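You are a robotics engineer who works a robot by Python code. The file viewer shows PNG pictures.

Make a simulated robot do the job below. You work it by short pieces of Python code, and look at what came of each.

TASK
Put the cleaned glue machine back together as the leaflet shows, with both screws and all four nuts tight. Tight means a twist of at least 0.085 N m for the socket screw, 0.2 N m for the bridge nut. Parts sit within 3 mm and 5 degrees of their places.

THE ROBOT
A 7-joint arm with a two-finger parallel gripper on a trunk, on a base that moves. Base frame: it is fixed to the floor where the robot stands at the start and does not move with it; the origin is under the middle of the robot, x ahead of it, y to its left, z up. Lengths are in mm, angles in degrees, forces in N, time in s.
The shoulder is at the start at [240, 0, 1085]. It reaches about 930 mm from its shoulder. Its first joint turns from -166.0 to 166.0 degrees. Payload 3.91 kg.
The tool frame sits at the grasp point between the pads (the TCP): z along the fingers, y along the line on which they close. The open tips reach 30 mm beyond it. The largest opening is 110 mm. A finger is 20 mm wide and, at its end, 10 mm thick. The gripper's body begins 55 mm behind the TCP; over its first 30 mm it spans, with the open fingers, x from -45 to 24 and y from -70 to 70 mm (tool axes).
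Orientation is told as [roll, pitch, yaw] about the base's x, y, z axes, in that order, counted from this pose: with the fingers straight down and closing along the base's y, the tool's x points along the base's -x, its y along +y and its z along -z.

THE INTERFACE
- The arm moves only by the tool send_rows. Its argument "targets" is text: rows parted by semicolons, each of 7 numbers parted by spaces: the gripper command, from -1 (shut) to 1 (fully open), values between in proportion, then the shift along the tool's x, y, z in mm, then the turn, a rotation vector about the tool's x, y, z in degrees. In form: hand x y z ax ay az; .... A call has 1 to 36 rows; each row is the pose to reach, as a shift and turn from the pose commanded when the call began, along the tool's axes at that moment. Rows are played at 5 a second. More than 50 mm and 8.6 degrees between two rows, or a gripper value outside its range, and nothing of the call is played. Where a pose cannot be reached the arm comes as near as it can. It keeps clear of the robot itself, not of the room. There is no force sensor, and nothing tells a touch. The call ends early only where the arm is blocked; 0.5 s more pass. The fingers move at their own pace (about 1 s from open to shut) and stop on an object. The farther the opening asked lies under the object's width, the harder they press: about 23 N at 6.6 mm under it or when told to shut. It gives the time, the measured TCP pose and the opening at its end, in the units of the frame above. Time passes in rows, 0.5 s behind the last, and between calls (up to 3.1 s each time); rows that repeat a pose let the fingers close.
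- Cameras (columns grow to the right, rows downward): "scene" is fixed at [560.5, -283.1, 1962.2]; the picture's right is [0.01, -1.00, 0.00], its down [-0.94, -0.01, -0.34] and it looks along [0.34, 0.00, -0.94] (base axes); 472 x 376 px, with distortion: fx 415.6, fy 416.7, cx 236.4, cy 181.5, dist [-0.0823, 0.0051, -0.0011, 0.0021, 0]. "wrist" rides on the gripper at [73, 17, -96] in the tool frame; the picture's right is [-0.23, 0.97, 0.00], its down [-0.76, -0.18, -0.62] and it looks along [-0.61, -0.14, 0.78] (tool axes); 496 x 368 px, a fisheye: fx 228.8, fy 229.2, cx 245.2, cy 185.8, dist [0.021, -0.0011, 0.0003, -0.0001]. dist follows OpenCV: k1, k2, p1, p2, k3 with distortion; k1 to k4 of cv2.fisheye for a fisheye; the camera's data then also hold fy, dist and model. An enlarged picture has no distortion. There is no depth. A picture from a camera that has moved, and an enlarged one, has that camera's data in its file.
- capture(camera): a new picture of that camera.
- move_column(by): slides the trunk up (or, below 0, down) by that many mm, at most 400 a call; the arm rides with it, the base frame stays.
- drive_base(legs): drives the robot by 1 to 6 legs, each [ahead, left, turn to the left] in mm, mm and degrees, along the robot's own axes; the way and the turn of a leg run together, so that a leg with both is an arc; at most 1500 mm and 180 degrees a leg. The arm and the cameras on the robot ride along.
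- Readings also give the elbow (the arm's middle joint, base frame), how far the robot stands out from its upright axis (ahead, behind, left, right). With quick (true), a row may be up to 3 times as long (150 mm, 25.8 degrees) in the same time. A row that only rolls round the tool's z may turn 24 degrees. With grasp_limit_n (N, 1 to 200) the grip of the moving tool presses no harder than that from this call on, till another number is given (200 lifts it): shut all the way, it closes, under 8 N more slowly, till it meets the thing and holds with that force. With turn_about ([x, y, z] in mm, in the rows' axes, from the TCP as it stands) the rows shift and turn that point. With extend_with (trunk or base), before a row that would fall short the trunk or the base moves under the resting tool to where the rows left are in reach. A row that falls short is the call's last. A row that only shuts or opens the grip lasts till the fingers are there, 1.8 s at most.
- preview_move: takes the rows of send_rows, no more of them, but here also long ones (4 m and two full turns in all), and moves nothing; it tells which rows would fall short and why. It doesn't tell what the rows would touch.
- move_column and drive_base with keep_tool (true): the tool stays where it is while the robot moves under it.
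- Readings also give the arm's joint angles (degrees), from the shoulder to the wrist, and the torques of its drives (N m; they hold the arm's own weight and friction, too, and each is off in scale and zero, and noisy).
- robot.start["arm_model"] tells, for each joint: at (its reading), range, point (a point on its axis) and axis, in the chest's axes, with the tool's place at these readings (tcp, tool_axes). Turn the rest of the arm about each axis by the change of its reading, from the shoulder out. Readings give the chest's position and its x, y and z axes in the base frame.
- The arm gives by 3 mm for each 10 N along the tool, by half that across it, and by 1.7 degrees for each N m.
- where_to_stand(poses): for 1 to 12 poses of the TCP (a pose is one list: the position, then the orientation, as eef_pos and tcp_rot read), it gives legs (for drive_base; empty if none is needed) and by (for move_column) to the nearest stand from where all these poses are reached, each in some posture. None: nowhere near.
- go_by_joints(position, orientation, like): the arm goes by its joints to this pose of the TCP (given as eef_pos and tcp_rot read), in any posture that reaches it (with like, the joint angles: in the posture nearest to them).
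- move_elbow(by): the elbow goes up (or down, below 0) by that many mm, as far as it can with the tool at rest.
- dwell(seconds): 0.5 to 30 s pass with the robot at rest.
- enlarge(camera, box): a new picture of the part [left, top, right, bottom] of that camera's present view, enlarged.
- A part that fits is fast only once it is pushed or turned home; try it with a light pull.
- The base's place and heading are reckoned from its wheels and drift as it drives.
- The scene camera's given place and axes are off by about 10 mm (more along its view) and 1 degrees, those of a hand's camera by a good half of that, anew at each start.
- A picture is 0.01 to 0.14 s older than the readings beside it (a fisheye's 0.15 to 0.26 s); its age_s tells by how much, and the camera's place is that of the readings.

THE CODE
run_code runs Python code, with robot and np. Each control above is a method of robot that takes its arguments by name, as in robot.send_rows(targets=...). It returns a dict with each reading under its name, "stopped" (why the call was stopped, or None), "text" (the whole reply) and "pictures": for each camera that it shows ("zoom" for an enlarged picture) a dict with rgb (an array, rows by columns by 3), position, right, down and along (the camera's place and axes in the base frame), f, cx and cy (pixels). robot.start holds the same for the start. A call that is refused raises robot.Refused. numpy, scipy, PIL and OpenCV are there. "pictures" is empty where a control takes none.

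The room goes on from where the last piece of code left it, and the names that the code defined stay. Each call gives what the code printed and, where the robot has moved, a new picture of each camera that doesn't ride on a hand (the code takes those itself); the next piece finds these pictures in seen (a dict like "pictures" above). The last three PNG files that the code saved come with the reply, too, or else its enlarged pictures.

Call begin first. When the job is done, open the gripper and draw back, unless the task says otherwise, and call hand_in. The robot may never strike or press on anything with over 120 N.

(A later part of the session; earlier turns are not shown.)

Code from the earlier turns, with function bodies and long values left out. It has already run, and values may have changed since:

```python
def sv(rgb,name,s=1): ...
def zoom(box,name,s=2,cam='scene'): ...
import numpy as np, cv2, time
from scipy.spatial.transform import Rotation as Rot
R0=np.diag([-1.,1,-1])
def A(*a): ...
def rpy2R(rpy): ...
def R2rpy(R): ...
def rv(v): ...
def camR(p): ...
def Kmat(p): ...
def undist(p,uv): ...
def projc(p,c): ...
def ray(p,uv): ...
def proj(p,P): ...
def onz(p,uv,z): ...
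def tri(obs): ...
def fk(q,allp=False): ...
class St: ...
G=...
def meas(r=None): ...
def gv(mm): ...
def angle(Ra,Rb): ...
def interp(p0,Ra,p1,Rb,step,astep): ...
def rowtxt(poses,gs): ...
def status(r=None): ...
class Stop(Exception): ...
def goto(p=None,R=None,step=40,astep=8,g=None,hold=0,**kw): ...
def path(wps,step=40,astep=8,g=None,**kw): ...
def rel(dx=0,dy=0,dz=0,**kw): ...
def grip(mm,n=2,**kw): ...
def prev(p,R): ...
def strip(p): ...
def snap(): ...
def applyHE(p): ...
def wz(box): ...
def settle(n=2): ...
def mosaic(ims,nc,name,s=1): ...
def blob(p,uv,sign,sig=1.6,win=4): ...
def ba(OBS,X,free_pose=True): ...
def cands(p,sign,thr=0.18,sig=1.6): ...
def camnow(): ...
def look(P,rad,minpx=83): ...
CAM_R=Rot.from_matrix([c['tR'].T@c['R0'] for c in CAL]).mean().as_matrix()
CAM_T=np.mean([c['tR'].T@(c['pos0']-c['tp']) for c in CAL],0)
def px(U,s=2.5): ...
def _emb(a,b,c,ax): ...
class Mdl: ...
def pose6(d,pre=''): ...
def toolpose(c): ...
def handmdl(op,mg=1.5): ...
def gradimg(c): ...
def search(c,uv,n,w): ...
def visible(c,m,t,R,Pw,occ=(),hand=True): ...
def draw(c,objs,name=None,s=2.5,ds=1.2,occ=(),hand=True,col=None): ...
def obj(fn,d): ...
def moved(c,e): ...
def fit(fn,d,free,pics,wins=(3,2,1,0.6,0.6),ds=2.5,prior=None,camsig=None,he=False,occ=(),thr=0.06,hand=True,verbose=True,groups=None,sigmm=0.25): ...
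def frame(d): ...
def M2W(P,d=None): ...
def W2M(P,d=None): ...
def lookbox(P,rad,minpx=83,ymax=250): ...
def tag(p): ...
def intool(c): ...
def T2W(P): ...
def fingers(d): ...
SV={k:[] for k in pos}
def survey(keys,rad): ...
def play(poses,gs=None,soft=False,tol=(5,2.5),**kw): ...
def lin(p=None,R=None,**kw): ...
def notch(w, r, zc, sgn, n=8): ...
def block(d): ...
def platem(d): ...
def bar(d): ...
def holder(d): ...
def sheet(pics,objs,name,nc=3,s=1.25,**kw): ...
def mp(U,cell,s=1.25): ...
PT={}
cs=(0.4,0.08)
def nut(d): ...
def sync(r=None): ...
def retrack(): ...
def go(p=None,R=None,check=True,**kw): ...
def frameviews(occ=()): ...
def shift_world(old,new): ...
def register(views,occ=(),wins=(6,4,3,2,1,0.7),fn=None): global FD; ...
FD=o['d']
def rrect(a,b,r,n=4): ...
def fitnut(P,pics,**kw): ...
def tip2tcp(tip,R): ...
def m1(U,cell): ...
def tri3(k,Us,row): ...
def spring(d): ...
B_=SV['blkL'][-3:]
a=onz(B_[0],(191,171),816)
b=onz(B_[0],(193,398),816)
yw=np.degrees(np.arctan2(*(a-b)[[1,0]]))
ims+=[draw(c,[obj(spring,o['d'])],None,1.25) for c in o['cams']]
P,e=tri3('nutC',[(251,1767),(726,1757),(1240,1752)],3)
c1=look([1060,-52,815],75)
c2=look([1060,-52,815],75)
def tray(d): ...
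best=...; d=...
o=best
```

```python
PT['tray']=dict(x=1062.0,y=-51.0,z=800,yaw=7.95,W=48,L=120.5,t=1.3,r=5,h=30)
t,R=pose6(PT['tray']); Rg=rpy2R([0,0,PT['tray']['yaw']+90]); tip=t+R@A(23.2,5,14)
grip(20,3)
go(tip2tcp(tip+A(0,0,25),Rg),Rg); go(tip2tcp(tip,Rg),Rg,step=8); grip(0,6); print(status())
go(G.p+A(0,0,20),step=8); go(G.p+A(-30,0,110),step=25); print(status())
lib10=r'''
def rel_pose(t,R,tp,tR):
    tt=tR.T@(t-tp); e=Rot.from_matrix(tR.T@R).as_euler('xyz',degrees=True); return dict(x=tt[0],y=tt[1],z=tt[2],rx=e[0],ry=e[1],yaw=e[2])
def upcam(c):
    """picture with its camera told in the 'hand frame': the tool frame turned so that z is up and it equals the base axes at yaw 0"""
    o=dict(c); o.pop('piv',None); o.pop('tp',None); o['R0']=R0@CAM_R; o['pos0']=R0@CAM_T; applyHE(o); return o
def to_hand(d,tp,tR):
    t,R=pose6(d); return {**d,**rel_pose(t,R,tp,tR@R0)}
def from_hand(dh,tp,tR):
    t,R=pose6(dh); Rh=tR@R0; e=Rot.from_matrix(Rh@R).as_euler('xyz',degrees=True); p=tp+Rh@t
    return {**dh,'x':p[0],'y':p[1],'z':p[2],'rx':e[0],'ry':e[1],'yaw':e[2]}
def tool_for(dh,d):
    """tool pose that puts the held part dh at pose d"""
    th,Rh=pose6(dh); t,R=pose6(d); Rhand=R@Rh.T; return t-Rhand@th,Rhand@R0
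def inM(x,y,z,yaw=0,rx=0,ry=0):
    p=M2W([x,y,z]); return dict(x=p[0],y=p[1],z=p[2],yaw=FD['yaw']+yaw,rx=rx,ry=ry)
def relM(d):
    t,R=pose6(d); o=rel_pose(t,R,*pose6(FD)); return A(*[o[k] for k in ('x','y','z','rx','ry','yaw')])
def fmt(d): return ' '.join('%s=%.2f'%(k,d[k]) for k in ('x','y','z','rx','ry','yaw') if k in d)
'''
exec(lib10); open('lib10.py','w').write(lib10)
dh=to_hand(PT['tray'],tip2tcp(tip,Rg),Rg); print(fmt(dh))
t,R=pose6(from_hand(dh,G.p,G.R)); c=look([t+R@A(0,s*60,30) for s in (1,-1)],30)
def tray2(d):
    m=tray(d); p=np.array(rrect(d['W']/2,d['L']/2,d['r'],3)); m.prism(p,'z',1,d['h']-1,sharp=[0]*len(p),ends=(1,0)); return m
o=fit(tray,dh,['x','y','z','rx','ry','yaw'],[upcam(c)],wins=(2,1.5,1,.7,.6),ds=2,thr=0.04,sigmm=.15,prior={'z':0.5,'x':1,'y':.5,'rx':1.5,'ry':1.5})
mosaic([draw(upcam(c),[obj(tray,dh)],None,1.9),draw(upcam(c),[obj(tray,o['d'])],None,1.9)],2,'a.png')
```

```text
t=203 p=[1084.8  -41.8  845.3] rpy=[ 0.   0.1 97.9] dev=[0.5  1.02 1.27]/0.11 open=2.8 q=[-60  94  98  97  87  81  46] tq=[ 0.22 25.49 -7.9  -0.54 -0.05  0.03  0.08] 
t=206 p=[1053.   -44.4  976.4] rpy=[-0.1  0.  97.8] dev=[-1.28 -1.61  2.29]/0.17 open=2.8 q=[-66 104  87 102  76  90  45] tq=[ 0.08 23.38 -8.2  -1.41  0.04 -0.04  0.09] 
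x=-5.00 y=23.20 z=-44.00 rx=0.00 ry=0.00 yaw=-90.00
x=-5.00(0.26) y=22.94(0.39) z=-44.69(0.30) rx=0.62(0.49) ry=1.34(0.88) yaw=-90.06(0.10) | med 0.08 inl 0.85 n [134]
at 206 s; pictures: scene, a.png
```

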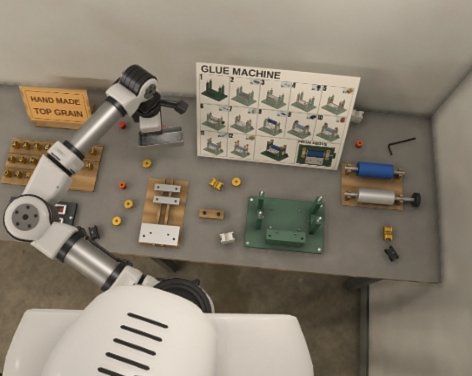

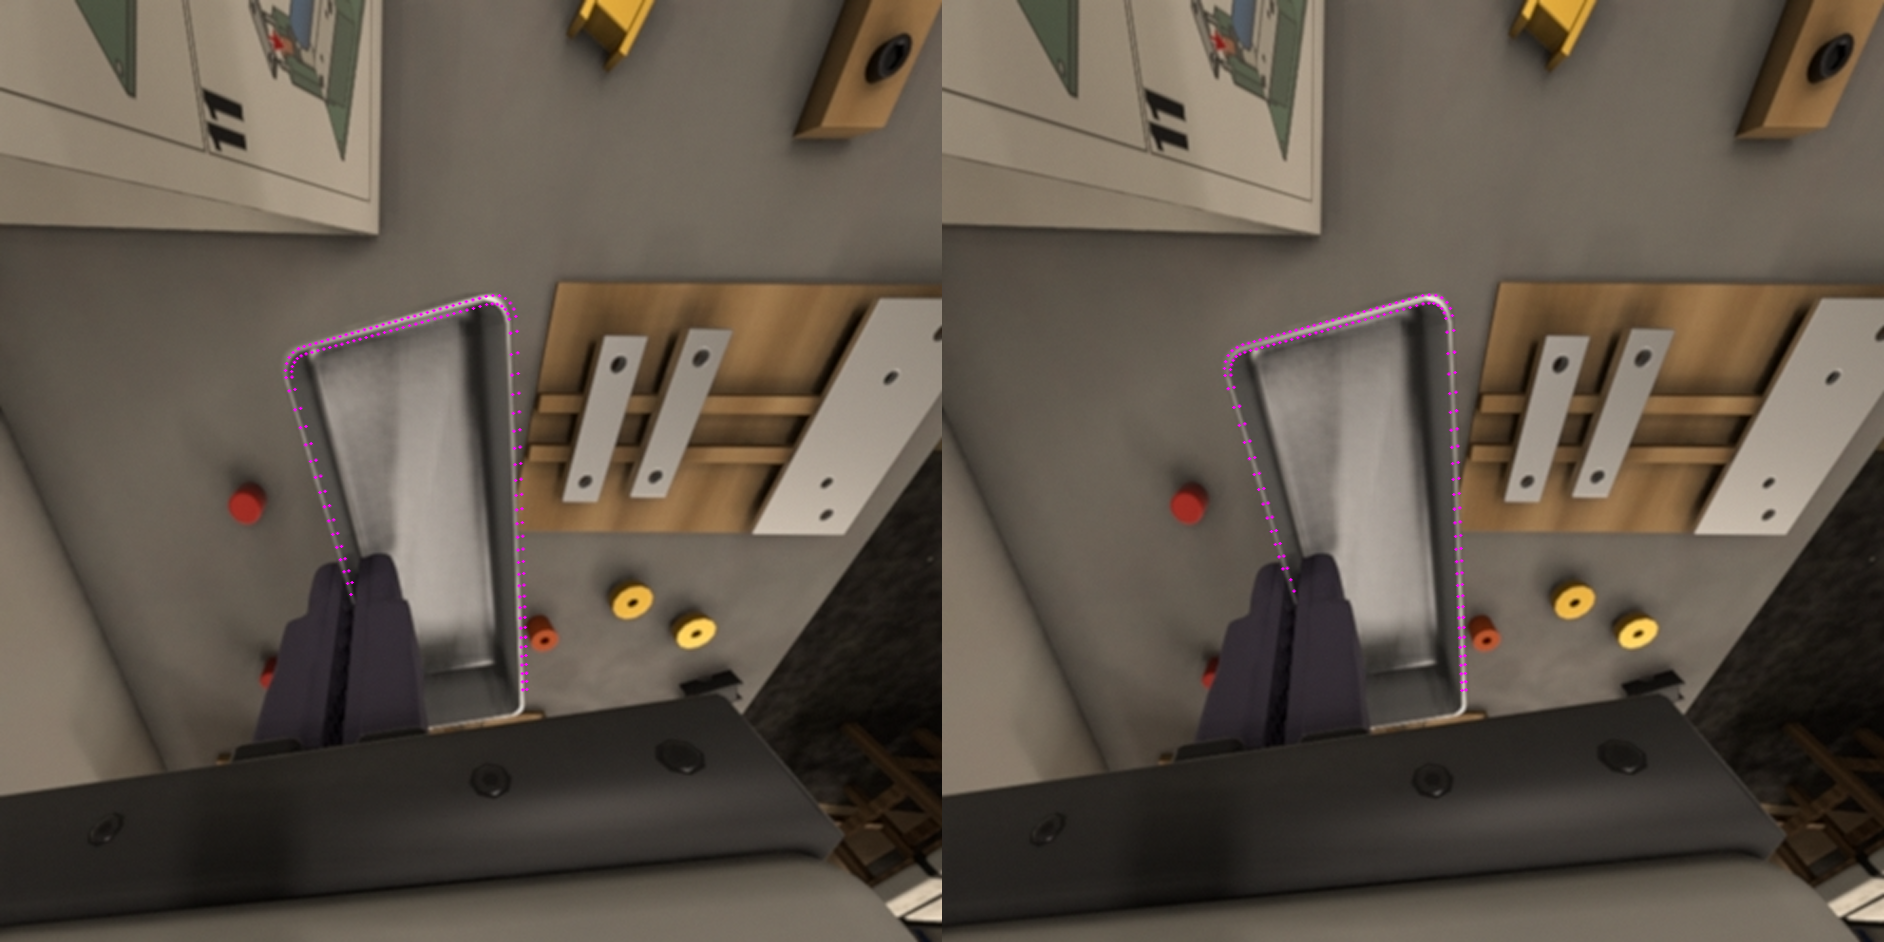

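```python
lib11=r'''
def locate(pics,occ=(),fn=None,wins=(2,1.2,.7,.6),sig=(0.8,0.12),ds=2.5,verbose=True):
    """true tool pose from pictures of the frame; returns (p,R,cams)"""
    o=fit(fn or frame,FD,[],pics,wins=wins,ds=ds,camsig=sig,occ=occ,sigmm=0.2,verbose=False,groups=[0]*len(pics))
    tp,tR=toolpose(o['cams'][0])
    if verbose: print('locate: true-cmd',tp-G.p,np.degrees(Rot.from_matrix(tR@G.R.T).as_rotvec()),'E',o['E'][0],'med %.2f inl %.2f'%(o['med'],o['inl']),o['n'])
    return tp,tR,o['cams']
def held(fn,dh):
    return obj(fn,from_hand(dh,G.p,G.R))
'''
exec(lib11); open('lib11.py','w').write(lib11)
dh=dict(o['d']); dh.update(rx=0.3,ry=1.0)
def tgt(dh,z,x=0,y=0,yaw=0): return tool_for(dh,inM(x,y,z,yaw))
go([930,-120,1040],90)
p,R=tgt(dh,185); go(p,R); print(status(),R2rpy(R))
p,R=tgt(dh,100); go(p,R,step=20); print(status())
pics=[lookbox(M2W([[-36,80,120],[36,80,120],[-60,20,57],[36,30,0]]),8),lookbox(M2W([[-70,-50,57],[36,-66,0],[0,0,0]]),8)]
tp,tR,cams=locate(pics,occ=[held(tray2,dh)]); print(relM(from_hand(dh,tp,tR)))
sheet(cams,[obj(frame,FD),obj(tray,from_hand(dh,tp,tR))],'a.png',nc=2,s=1.9)
```

```text
t=210 p=[ 867.5 -392.7 1039.6] rpy=[-0.9  0.1 85.1] dev=[-0.31 -0.54 -0.28]/0.25 open=2.8 q=[-28 112  74 122  65  91  -2] tq=[-0.4  17.93 -6.96 -2.57 -0.03  0.02  0.1 ]  [-1.    0.3  84.98]
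t=212 p=[ 868.5 -392.5  955.2] rpy=[-0.9  0.1 85. ] dev=[ 0.67 -0.36  0.33]/0.22 open=2.8 q=[-27 107  85 126  74  84  -5] tq=[ 0.02 19.67 -7.31 -1.48 -0.09  0.01  0.06] 
locate: true-cmd [ 0.51 -0.91  0.23] [0.16 0.03 0.  ] E [ 0.49 -0.77  0.18  0.02 -0.06 -0.07] med 0.10 inl 0.83 [113, 364]
[  0.5   -0.71 100.19   0.16   0.04  -0.  ]
at 212 s; pictures: scene, a.png
```

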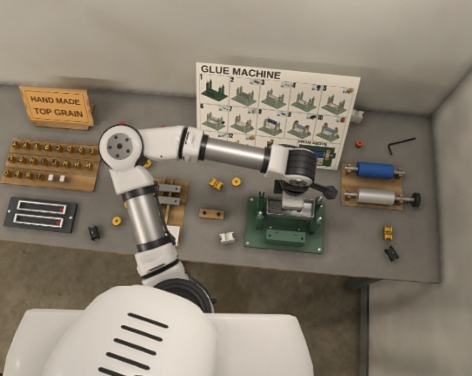

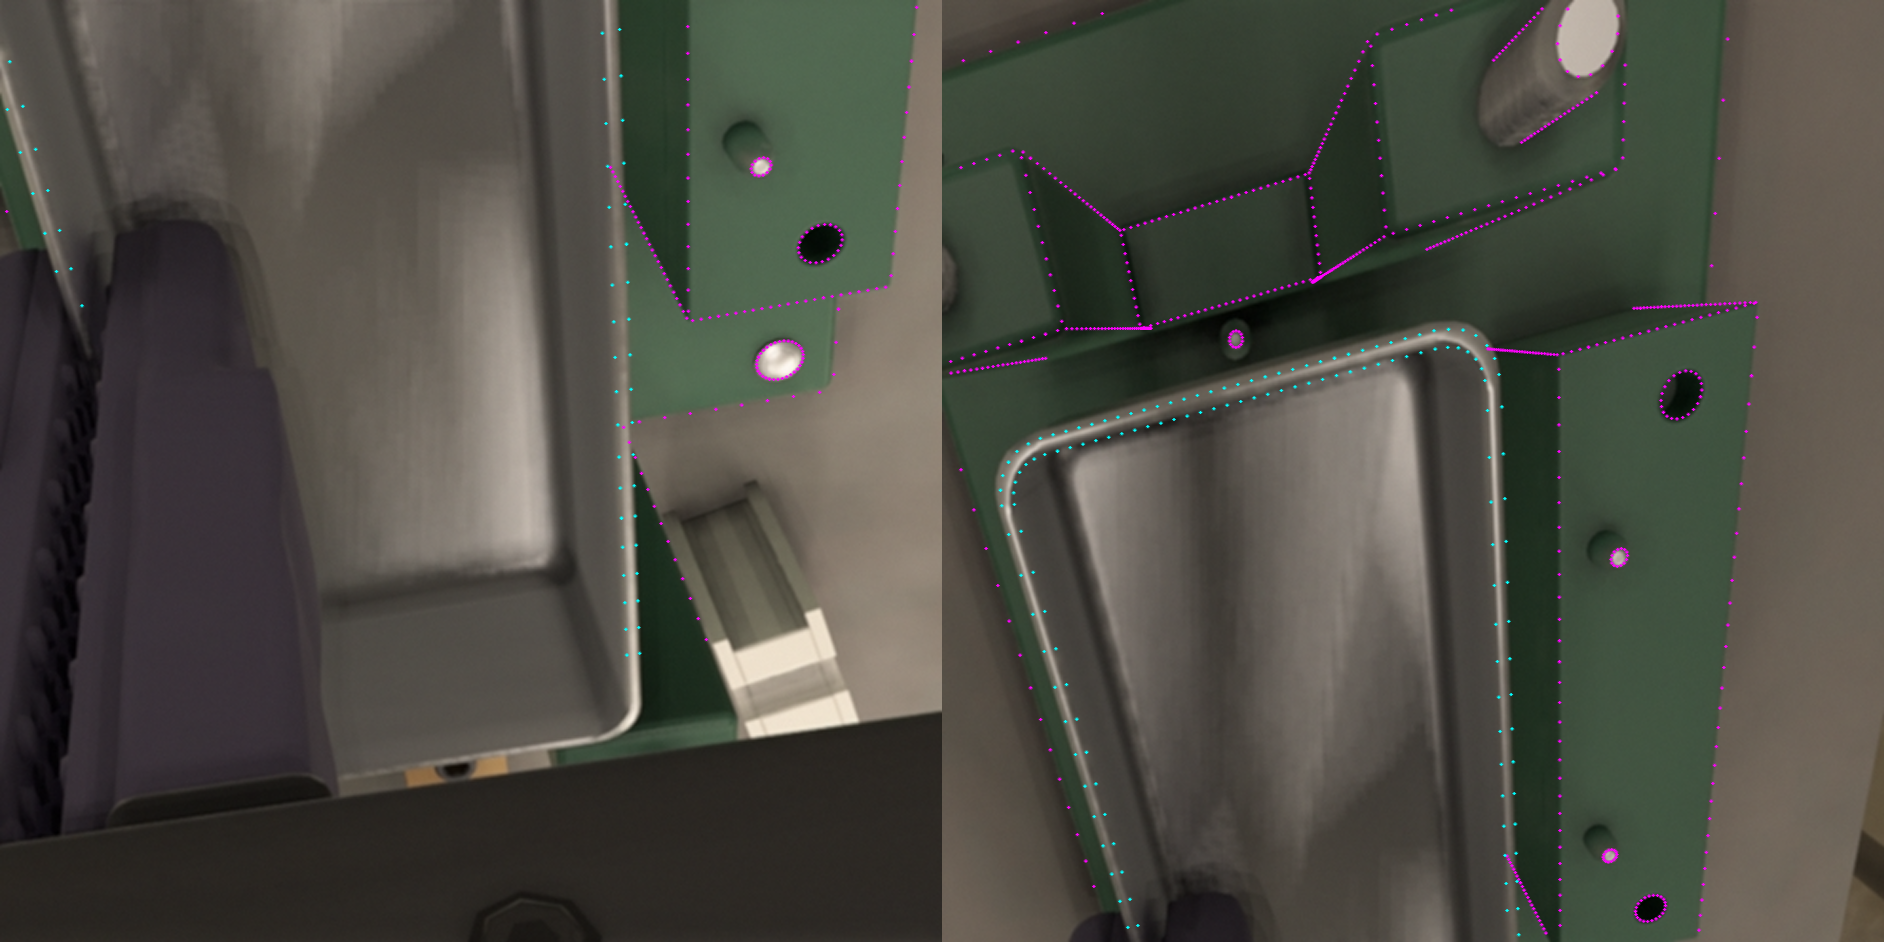

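```python
p,R=tgt(dh,40); go(p,R,step=15); z1=zoom([270,160,350,240],'b.png',2)
p,R=tgt(dh,14); go(p,R,step=8); print(status())
pics=[lookbox(M2W([[-36,70,20],[36,70,20],[-60,20,57],[36,30,0]]),8),lookbox(M2W([[-70,-50,57],[36,-66,0],[0,0,0]]),8)]
tp,tR,cams=locate(pics,occ=[held(tray2,dh)]); print(relM(from_hand(dh,tp,tR)))
sheet(cams,[obj(frame,FD),obj(tray,from_hand(dh,tp,tR))],'a.png',nc=2,s=1.9)
z1=zoom([270,160,350,240],'b.png',2)
```

```text
t=214 p=[ 868.7 -392.5  870.5] rpy=[-0.9  0.1 85.1] dev=[ 0.73 -0.28  1.55]/0.25 open=2.8 q=[-25 101  97 128  86  78  -8] tq=[-0.04 20.42 -7.58 -1.04 -0.09  0.03  0.11] 
locate: true-cmd [-0.06 -0.23  0.08] [ 0.32 -0.03  0.01] E [-0.21 -0.41 -0.37  0.23 -0.06 -0.05] med 0.15 inl 0.76 [59, 311]
[ 0.05 -0.05 14.09  0.32  0.    0.02]
at 215 s; pictures: scene, a.png, b.png
```

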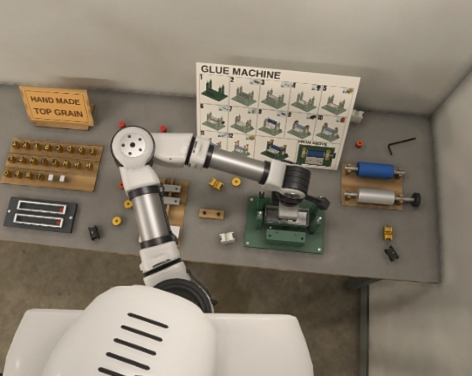

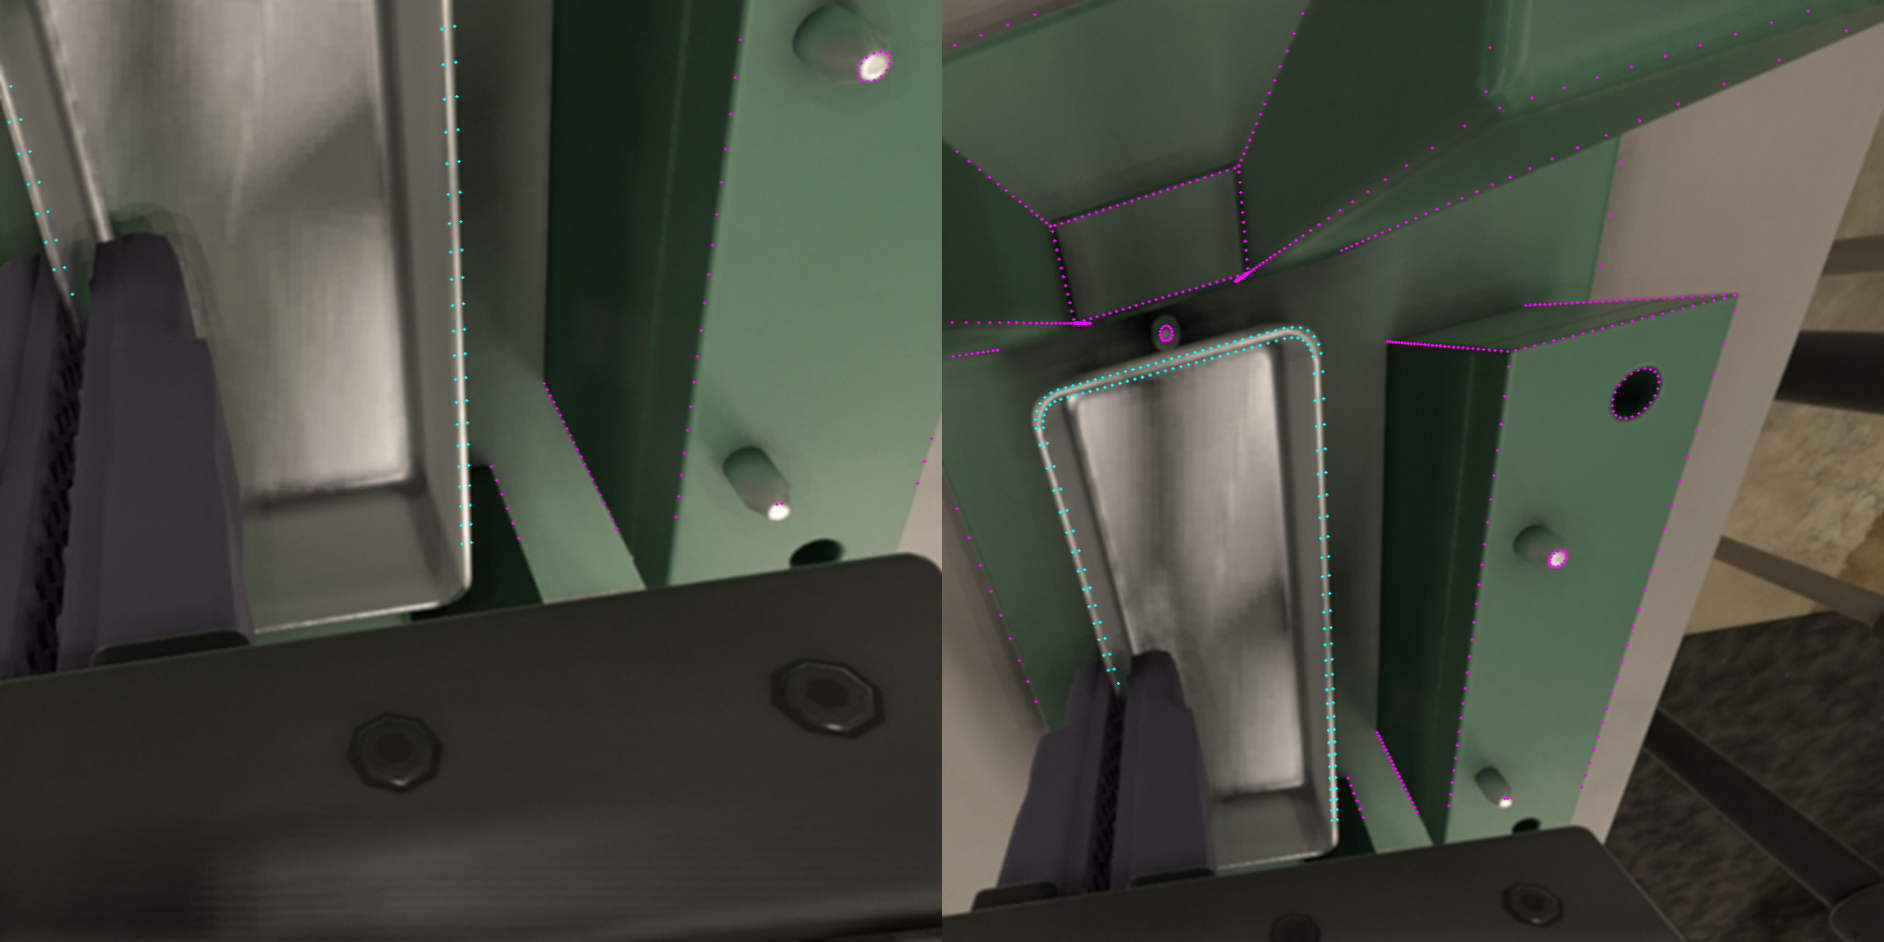

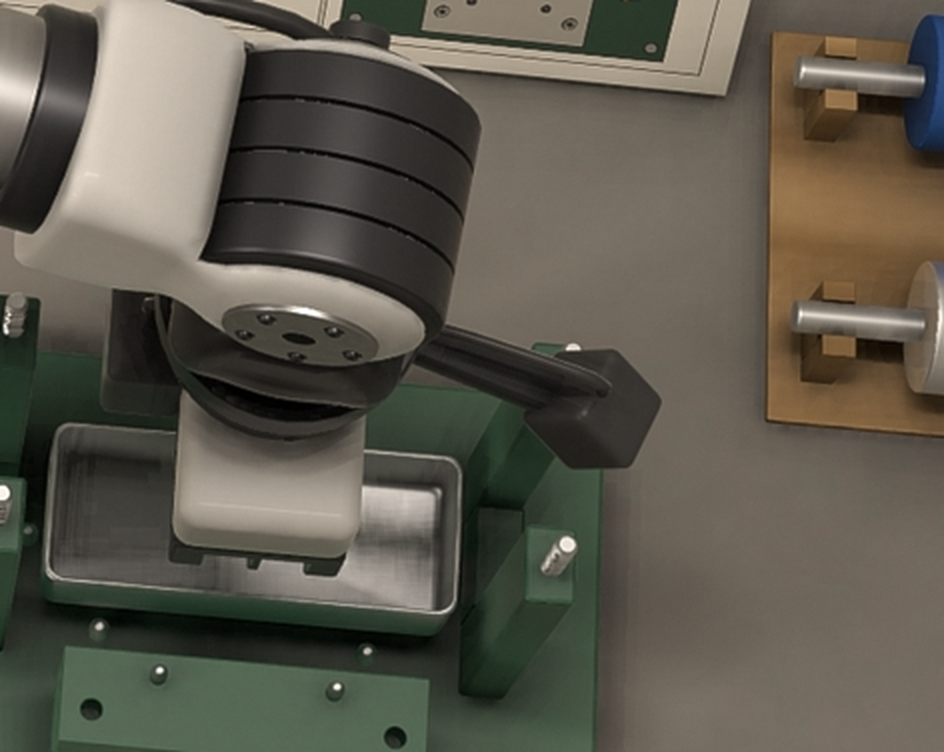

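```python
p,R=tgt(dh,0.3); G.contact=True; go(p,R,step=2.5); print(status())
pics=[lookbox(M2W([[-70,-50,57],[36,-66,0],[0,0,0]]),8)]
tp,tR,cams=locate(pics,occ=[held(tray2,dh)]); print(relM(from_hand(dh,tp,tR)))
grip(14,5); G.contact=False
go(G.p+A(0,0,40),step=10); go(G.p+A(0,0,130),step=30); grip(100,4)
go(M2W([0,10,200]),85); pics=frameviews()
PT['tray'].update(inM(0,0,0))
tp,tR,cams=locate(pics,occ=[obj(tray2,PT['tray'])])
o=fit(tray,PT['tray'],['x','y','z','yaw','rx','ry'],cams,wins=(1.5,1,.6),ds=2,thr=0.04,prior={'z':1,'rx':1,'ry':1}); print(relM(o['d']))
sheet(cams,[obj(frame,FD),obj(tray,PT['tray'])],'a.png',nc=2,s=1.9)
```

```text
t=216 p=[ 867.3 -392.4  855.1] rpy=[-0.9  0.  85. ] dev=[-0.58 -0.23 -0.11]/0.32 open=2.8 q=[-24 101  99 128  88  77  -8] tq=[ 0.98 19.23 -7.48 -0.71  0.14 -0.47  0.01] 
locate: true-cmd [ 0.2  -0.2   0.87] [ 0.41  0.01 -0.11] E [-0.09 -0.19  0.56  0.1  -0.09 -0.17] med 0.18 inl 0.63 [337]
[ 0.17  0.19  1.15  0.41  0.04 -0.11]
locate: true-cmd [ 1.4   0.47 -0.01] [-0.3  -0.01 -0.09] E [ 0.82 -0.06 -0.06 -0.1   0.   -0.14] med 0.17 inl 0.70 [452, 715]
x=845.59(0.29) y=-395.91(0.18) z=809.61(0.37) yaw=-5.16(0.08) rx=-0.40(0.37) ry=-0.13(0.57) | med 0.14 inl 0.86 n [122, 220]
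[ 0.28 -0.44 -0.24 -0.4  -0.13 -0.07]
at 224 s; pictures: scene, a.png
```

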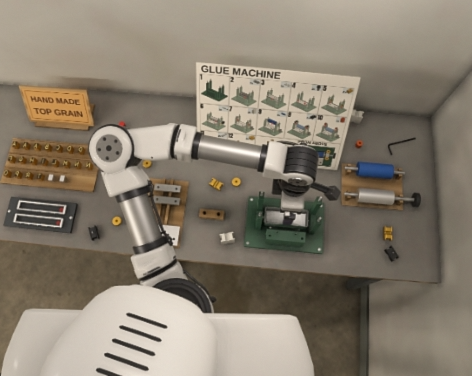

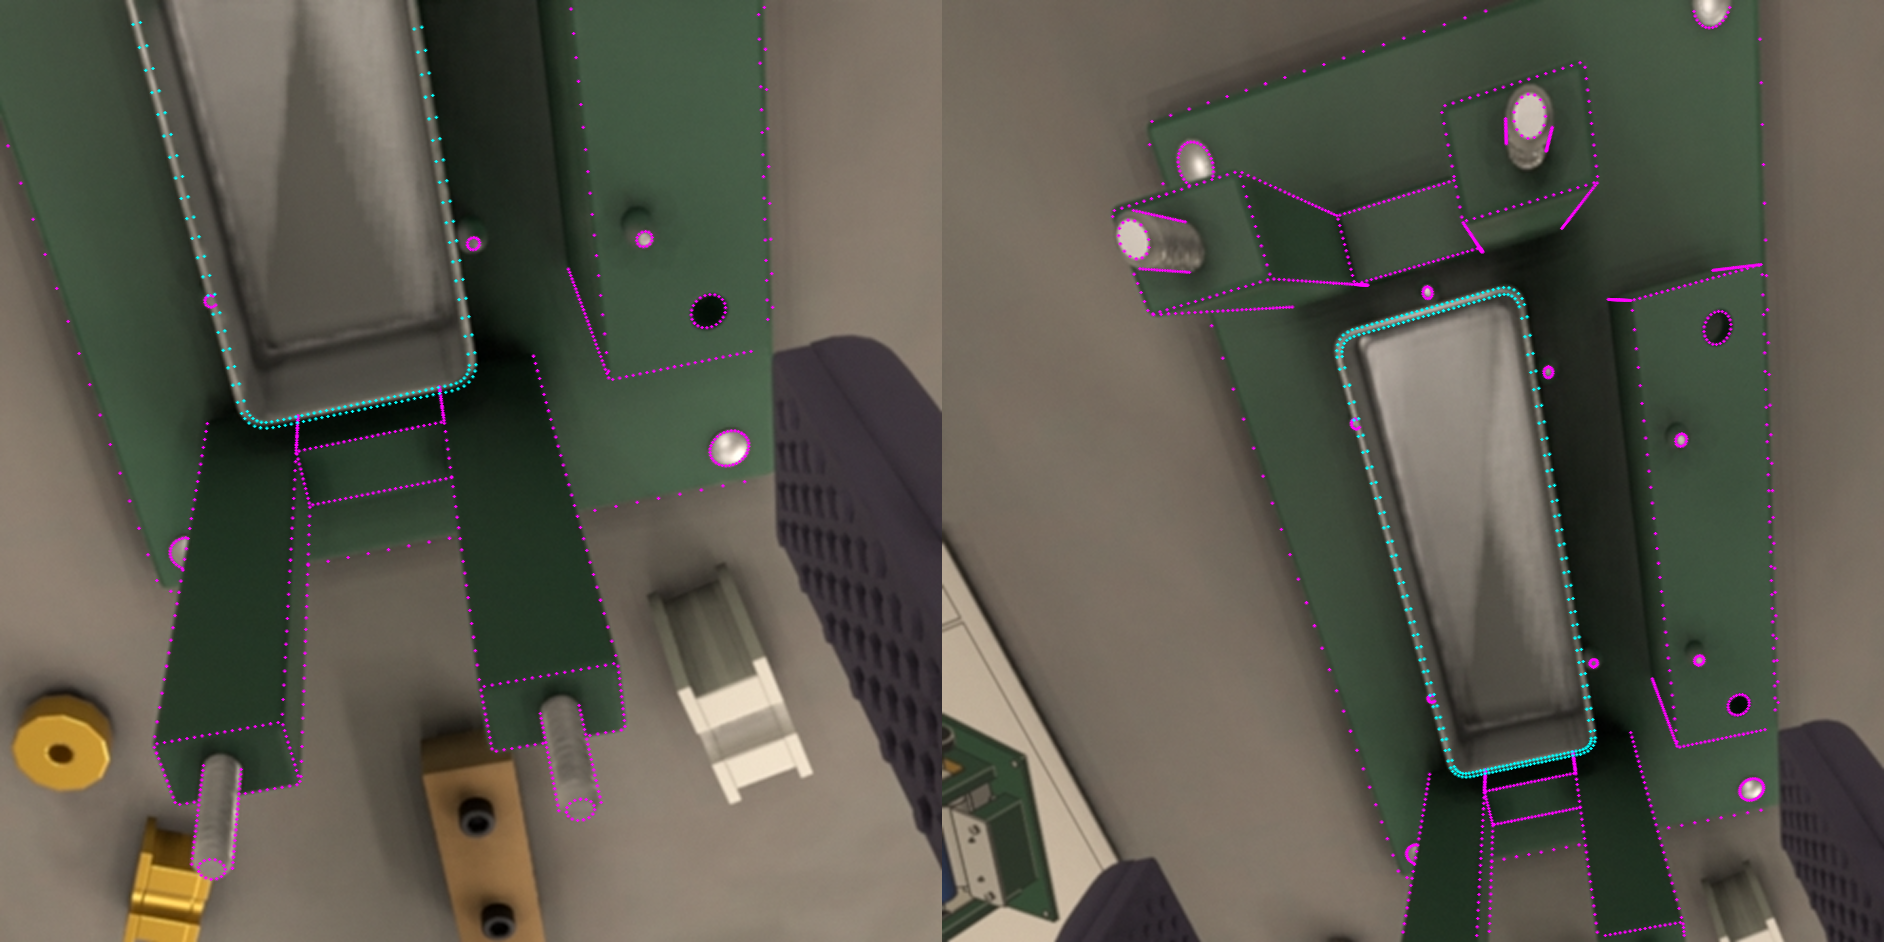

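```python
PT['plate'].update(t=3,x0=-82,x1=-27,Y=55,z=817)
t,R=pose6(PT['plate']); Rg=rpy2R([0,0,PT['plate']['yaw']+90]); tip=t+R@A(-54.5,-27,-5)
go([830,-150,1010],85); grip(72,4); go(tip2tcp(tip+A(0,0,35),Rg),Rg); print(status())
c=look([t+R@A(-54,s*55,0) for s in (1,-1)],25)
def rack(d):
    m=platem(d)
    for k in ('ya','yb'): m.box(-86,110,d[k]-d['rw']/2,d[k]+d['rw']/2,-12,-3)
    return m
d=dict(PT['plate']); d.update(ya=-11,yb=11,rw=6)
o=fit(platem,d,['x','y','z','yaw'],[c],wins=(1.5,1,.6),ds=2,prior={'z':0.4})
o=fit(rack,o['d'],['ya','yb','rw'],[c],wins=(3,2,1),ds=2)
draw(c,[obj(rack,o['d'])],'a.png',2)
```

```text
Traceback (most recent call last):
  File "code54", line 3, in <module>
    go([830,-150,1010],85); grip(72,4); go(tip2tcp(tip+A(0,0,35),Rg),Rg); print(status())
                                        ~~^^^^^^^^^^^^^^^^^^^^^^^^^^^^^^
Stop: would fall short: row 1 (row 1: joint 4 at its end (1 is at the shoulder); short by 121.0 mm and 0.0 degrees; the last pose is in reach with the trunk moved by -150.0 mm; with extend_with the robot looks for a place from which the rows are in reach)
at 228 s; pictures: scene
```

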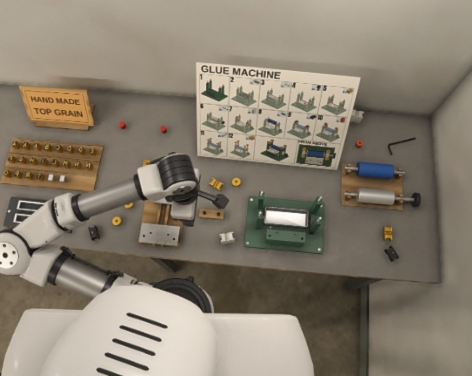

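```python
go([860,-150,1060],20); grip(100,3)
r=robot.drive_base(legs=[[0,-210,0]]); print(r['text']); G.r=robot.dwell(seconds=1); sync()
go([930,-560,1060],0); go([1000,-700,1020],[0,-10,-5]); print(status())
w=snap(); sv(w['rgb'],'a.png',2)
survey(['whtR','sprR'],[60,25]); mosaic([SV[k][-1]['rgb'] for k in ['whtR','sprR']],2,'b.png',1.5)
```

```text
t: 233.8
eef_pos: [859.6, -357.7, 1060.5]
tcp_rot: [0.0, 0.2, 20.0]
opening: 100.2
joint angles: [-72.1, 103.1, 60.8, 134.6, 59.6, 100.3, 91.1]
joint torques: [-0.14, 16.41, -5.81, -2.77, -0.03, -0.02, 0.0]
elbow: [705.3, -41.6, 1184.9]
trunk travel left (down, up): [-600.0, 83.0]
robot x, y, heading: [327.7, -357.7, -0.3]
stands out: [579.0, 340.0, 384.0, 340.0]
chest position: [468.7, -360.9, 1084.1]
chest axes: [[1.0, -0.0028, 0.0], [0.0028, 1.0, 0.0002], [0.0, -0.0002, 1.0]]
t=238 p=[1000.8 -700.9 1019.3] rpy=[ 0.  -9.8 -4.9] dev=[ 0.46 -0.65 -0.35]/0.14 open=100.2 q=[-10 109  88  95  80  89  98] tq=[-0.6  24.55 -7.82 -1.5   0.24 -0.06 -0.01]
at 238 s; pictures: scene, a.png, b.png
```

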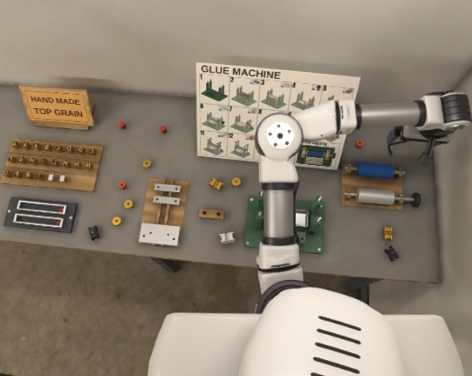

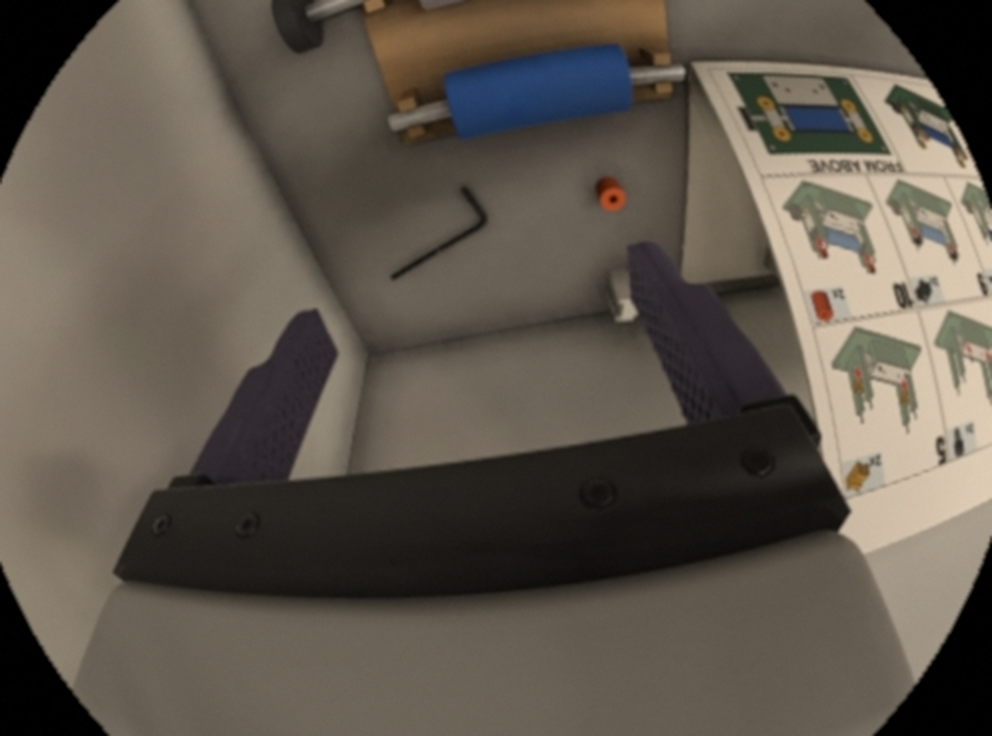

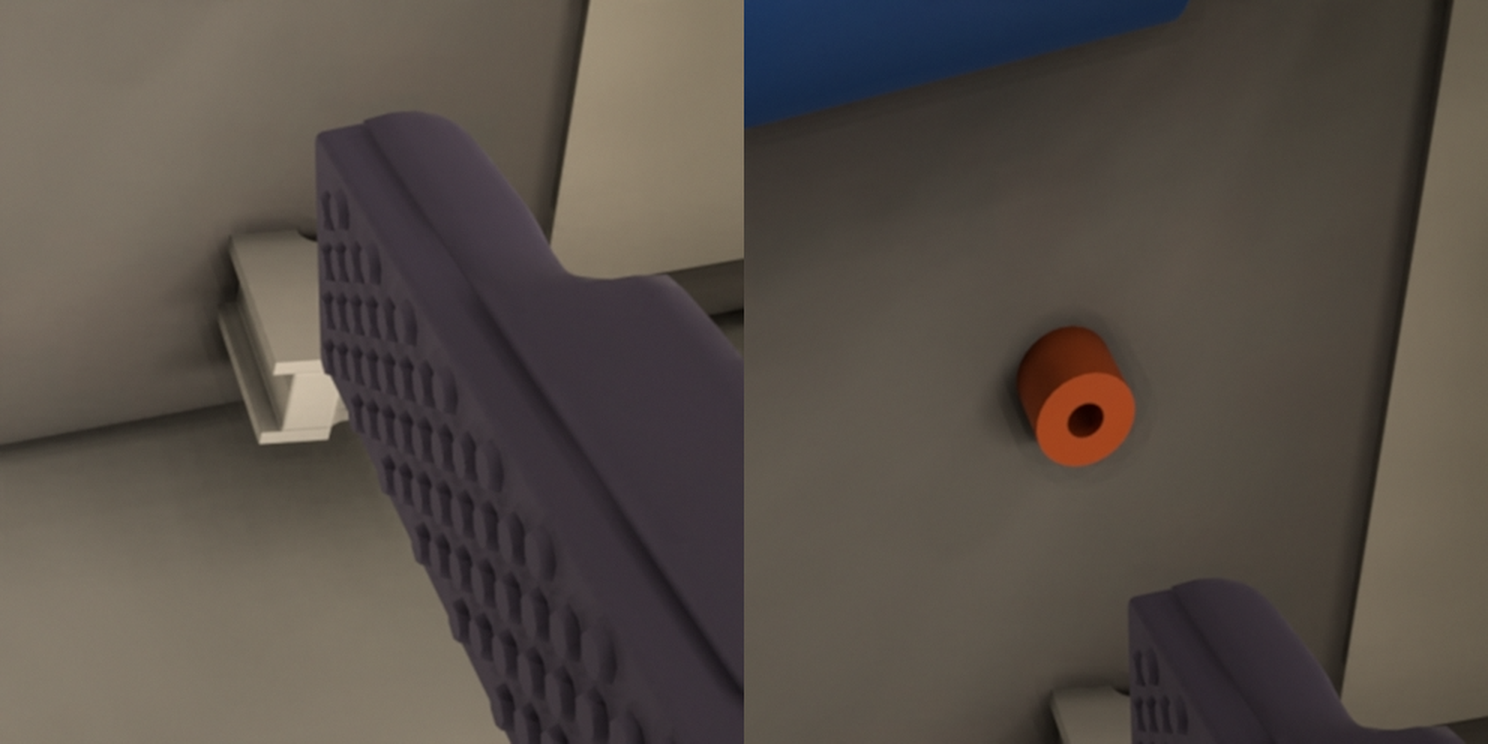

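```python
wa=w
go([1050,-680,960],[0,-10,10]); print(status(),G.r['elbow']); wb=snap(); survey(['whtR','sprR'],[45,25])
go([1040,-710,960],[0,-10,40]); print(status(),G.r['elbow']); wc=snap(); survey(['whtR','sprR'],[45,25])
mosaic([SV[k][i]['rgb'] for k in ['whtR','sprR'] for i in (-3,-2,-1)],3,'a.png',1.25); sv(wb['rgb'],'b.png',2); sv(wc['rgb'],'c.png',2)
```

```text
t=240 p=[1050.5 -680.2  962.6] rpy=[  0.  -10.1   9.5] dev=[0.49 0.03 1.82]/0.40 open=100.2 q=[-10 106  94  90  85  86  90] tq=[-0.14 26.95 -7.77 -1.22  0.22  0.02  0.05]  [918.7, -337.0, 1179.0]
t=241 p=[1038.7 -709.4  959.5] rpy=[  0.1 -10.2  39.7] dev=[-0.94  0.5  -0.33]/0.29 open=100.2 q=[ -2 106  97  84  82  90  60] tq=[-0.48 27.78 -7.34 -1.27  0.17 -0.01  0.15]  [916.7, -382.2, 1180.8]
at 241 s; pictures: scene, a.png, b.png, c.png
```

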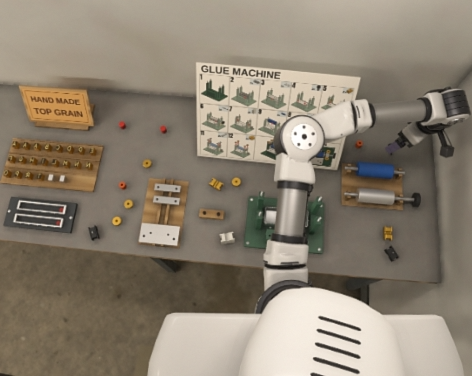

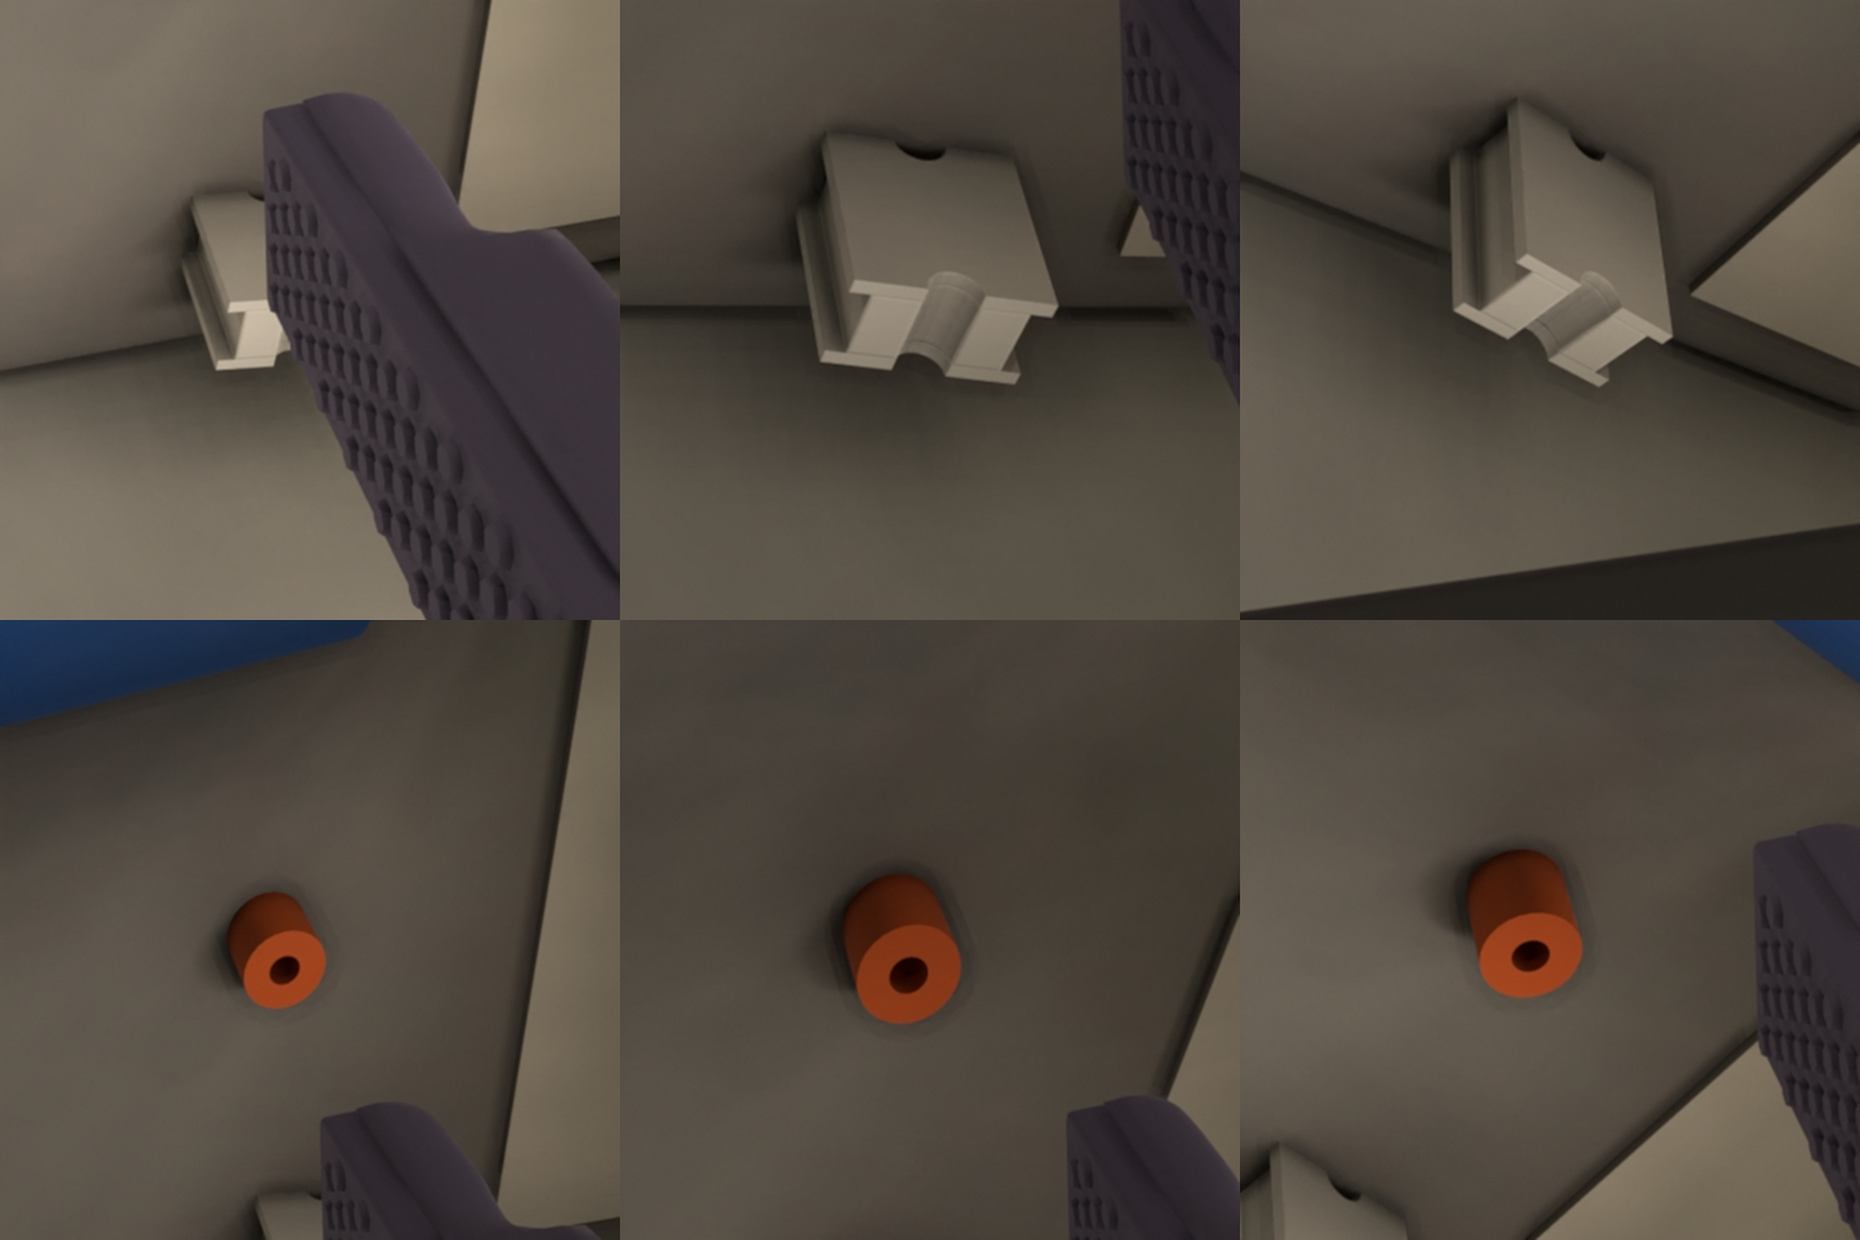

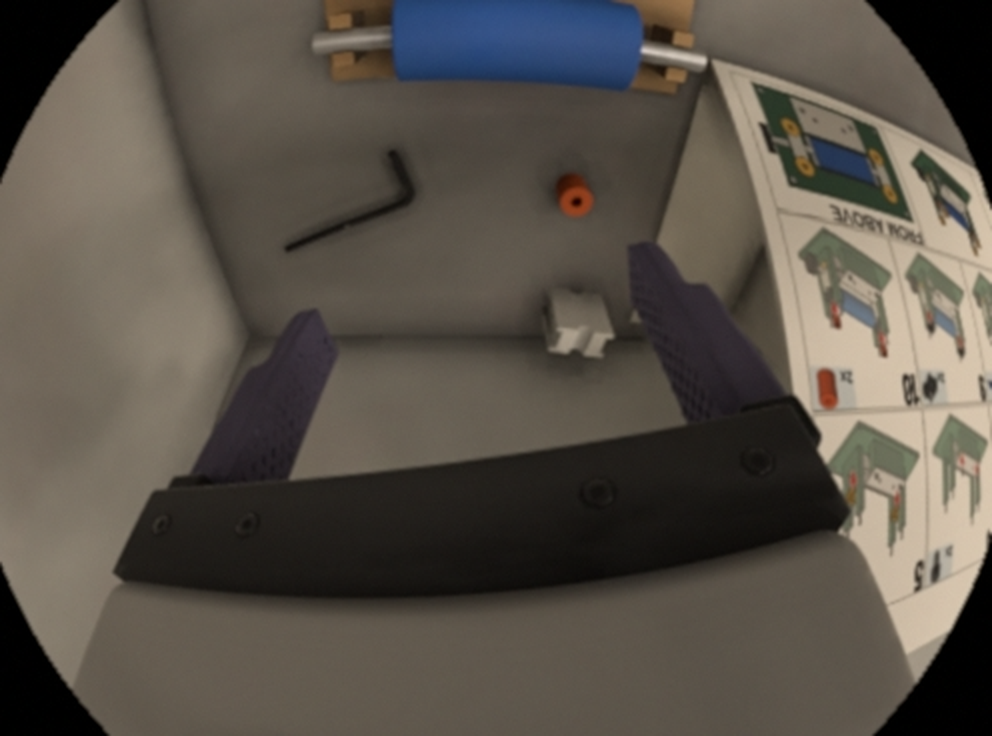

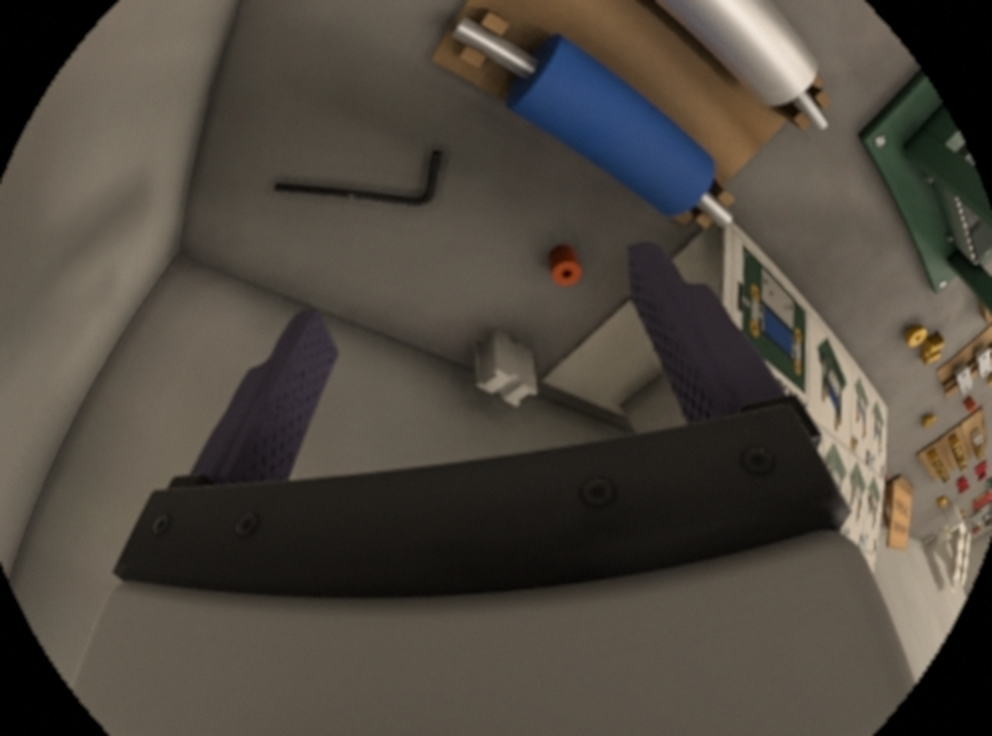

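```python
W_=SV['whtR'][-3:]
cs_=[onz(W_[1],mp(U,(1,0)),841.8) for U in [(854,280),(1058,305),(1018,384),(820,362)]]; print(cs_)
ce=np.mean(cs_,0); yw=np.degrees(np.arctan2(*(cs_[1]-cs_[0]+cs_[2]-cs_[3])[[1,0]]))
d=dict(PT['whtL']); d.update(x=ce[0],y=ce[1],z=800,yaw=yw)
o=fit(block,d,['x','y','yaw'],W_,wins=(2,1.5,1,.6),camsig=cs,ds=1.5,sigmm=.15); PT['whtR']=o['d']; ims=[draw(c,[obj(block,o['d'])],None,1.25) for c in o['cams']]
S_=SV['sprR'][-3:]; P=onz(S_[1],mp((908,975),(1,1)),819.5)
d=dict(PT['sprL']); d.update(x=P[0],y=P[1],z=800)
o=fit(spring,d,['x','y'],S_,wins=(2,1,.6,.6),camsig=cs,ds=1.5,sigmm=.15); PT['sprR']=o['d']; ims+=[draw(c,[obj(spring,o['d'])],None,1.25) for c in o['cams']]
mosaic(ims,3,'a.png')
print('wall',[onz(W_[i],mp(U,(i,0)),800) for i,U in [(0,(5,376)),(1,(630,312)),(1,(1180,315)),(2,(1250,178)),(2,(1850,418))]])
print('corner',onz(wb,(248/2,338/2),800),onz(wc,(182/2,253/2),800),'side wall',onz(wb,(147/2,20/2),800),onz(wc,(237/2,10/2),800))
print('leaf back',onz(W_[1],mp((1120,257),(1,0)),800),onz(W_[2],mp((1692,295),(2,0)),800),'front',onz(wa,(692/2,63/2),800),onz(wb,(712/2,62/2),800),onz(wc,(727/2,222/2),800))
print('leaf top',tri([(wa,(864/2,553/2)),(wb,(907/2,653/2))]), 'mid',tri([(wa,(816/2,324/2)),(wb,(812/2,412/2))]),tri([(wa,(762/2,177/2)),(wb,(779/2,212/2))]))
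```

```text
[array([1155.75, -632.79,  841.8 ]), array([1164.74, -595.84,  841.8 ]), array([1184.99, -600.08,  841.8 ]), array([1175.95, -637.72,  841.8 ])]
x=1169.58(0.32) y=-616.86(0.28) yaw=75.97(0.09) | med 0.06 inl 0.92 n [166, 298, 297]
x=1081.18(0.30) y=-622.70(0.28) | med 0.04 inl 0.98 n [120, 119, 119]
wall [array([1199.9 , -688.51,  800.  ]), array([1201.11, -672.03,  800.  ]), array([1211.54, -552.81,  800.  ]), array([1199.28, -672.42,  800.  ]), array([1215.8 , -506.91,  800.  ])]
corner [1183.27 -867.19  800.  ] [1180.66 -863.33  800.  ] side wall [ 942.83 -846.08  800.  ] [1013.02 -851.83  800.  ]
leaf back [1193.31 -569.26  800.  ] [1192.14 -568.59  800.  ] front [1000.03 -547.89  800.  ] [1000.96 -547.39  800.  ] [1002.4  -540.74  800.  ]
leaf top (array([1071.1 , -578.86, 1066.76]), array([13.61, 13.61])) mid (array([1098.91, -541.36,  955.88]), array([0.83, 0.83])) (array([1047.49, -543.82,  885.51]), array([0.36, 0.36]))
at 241 s; pictures: a.png
```

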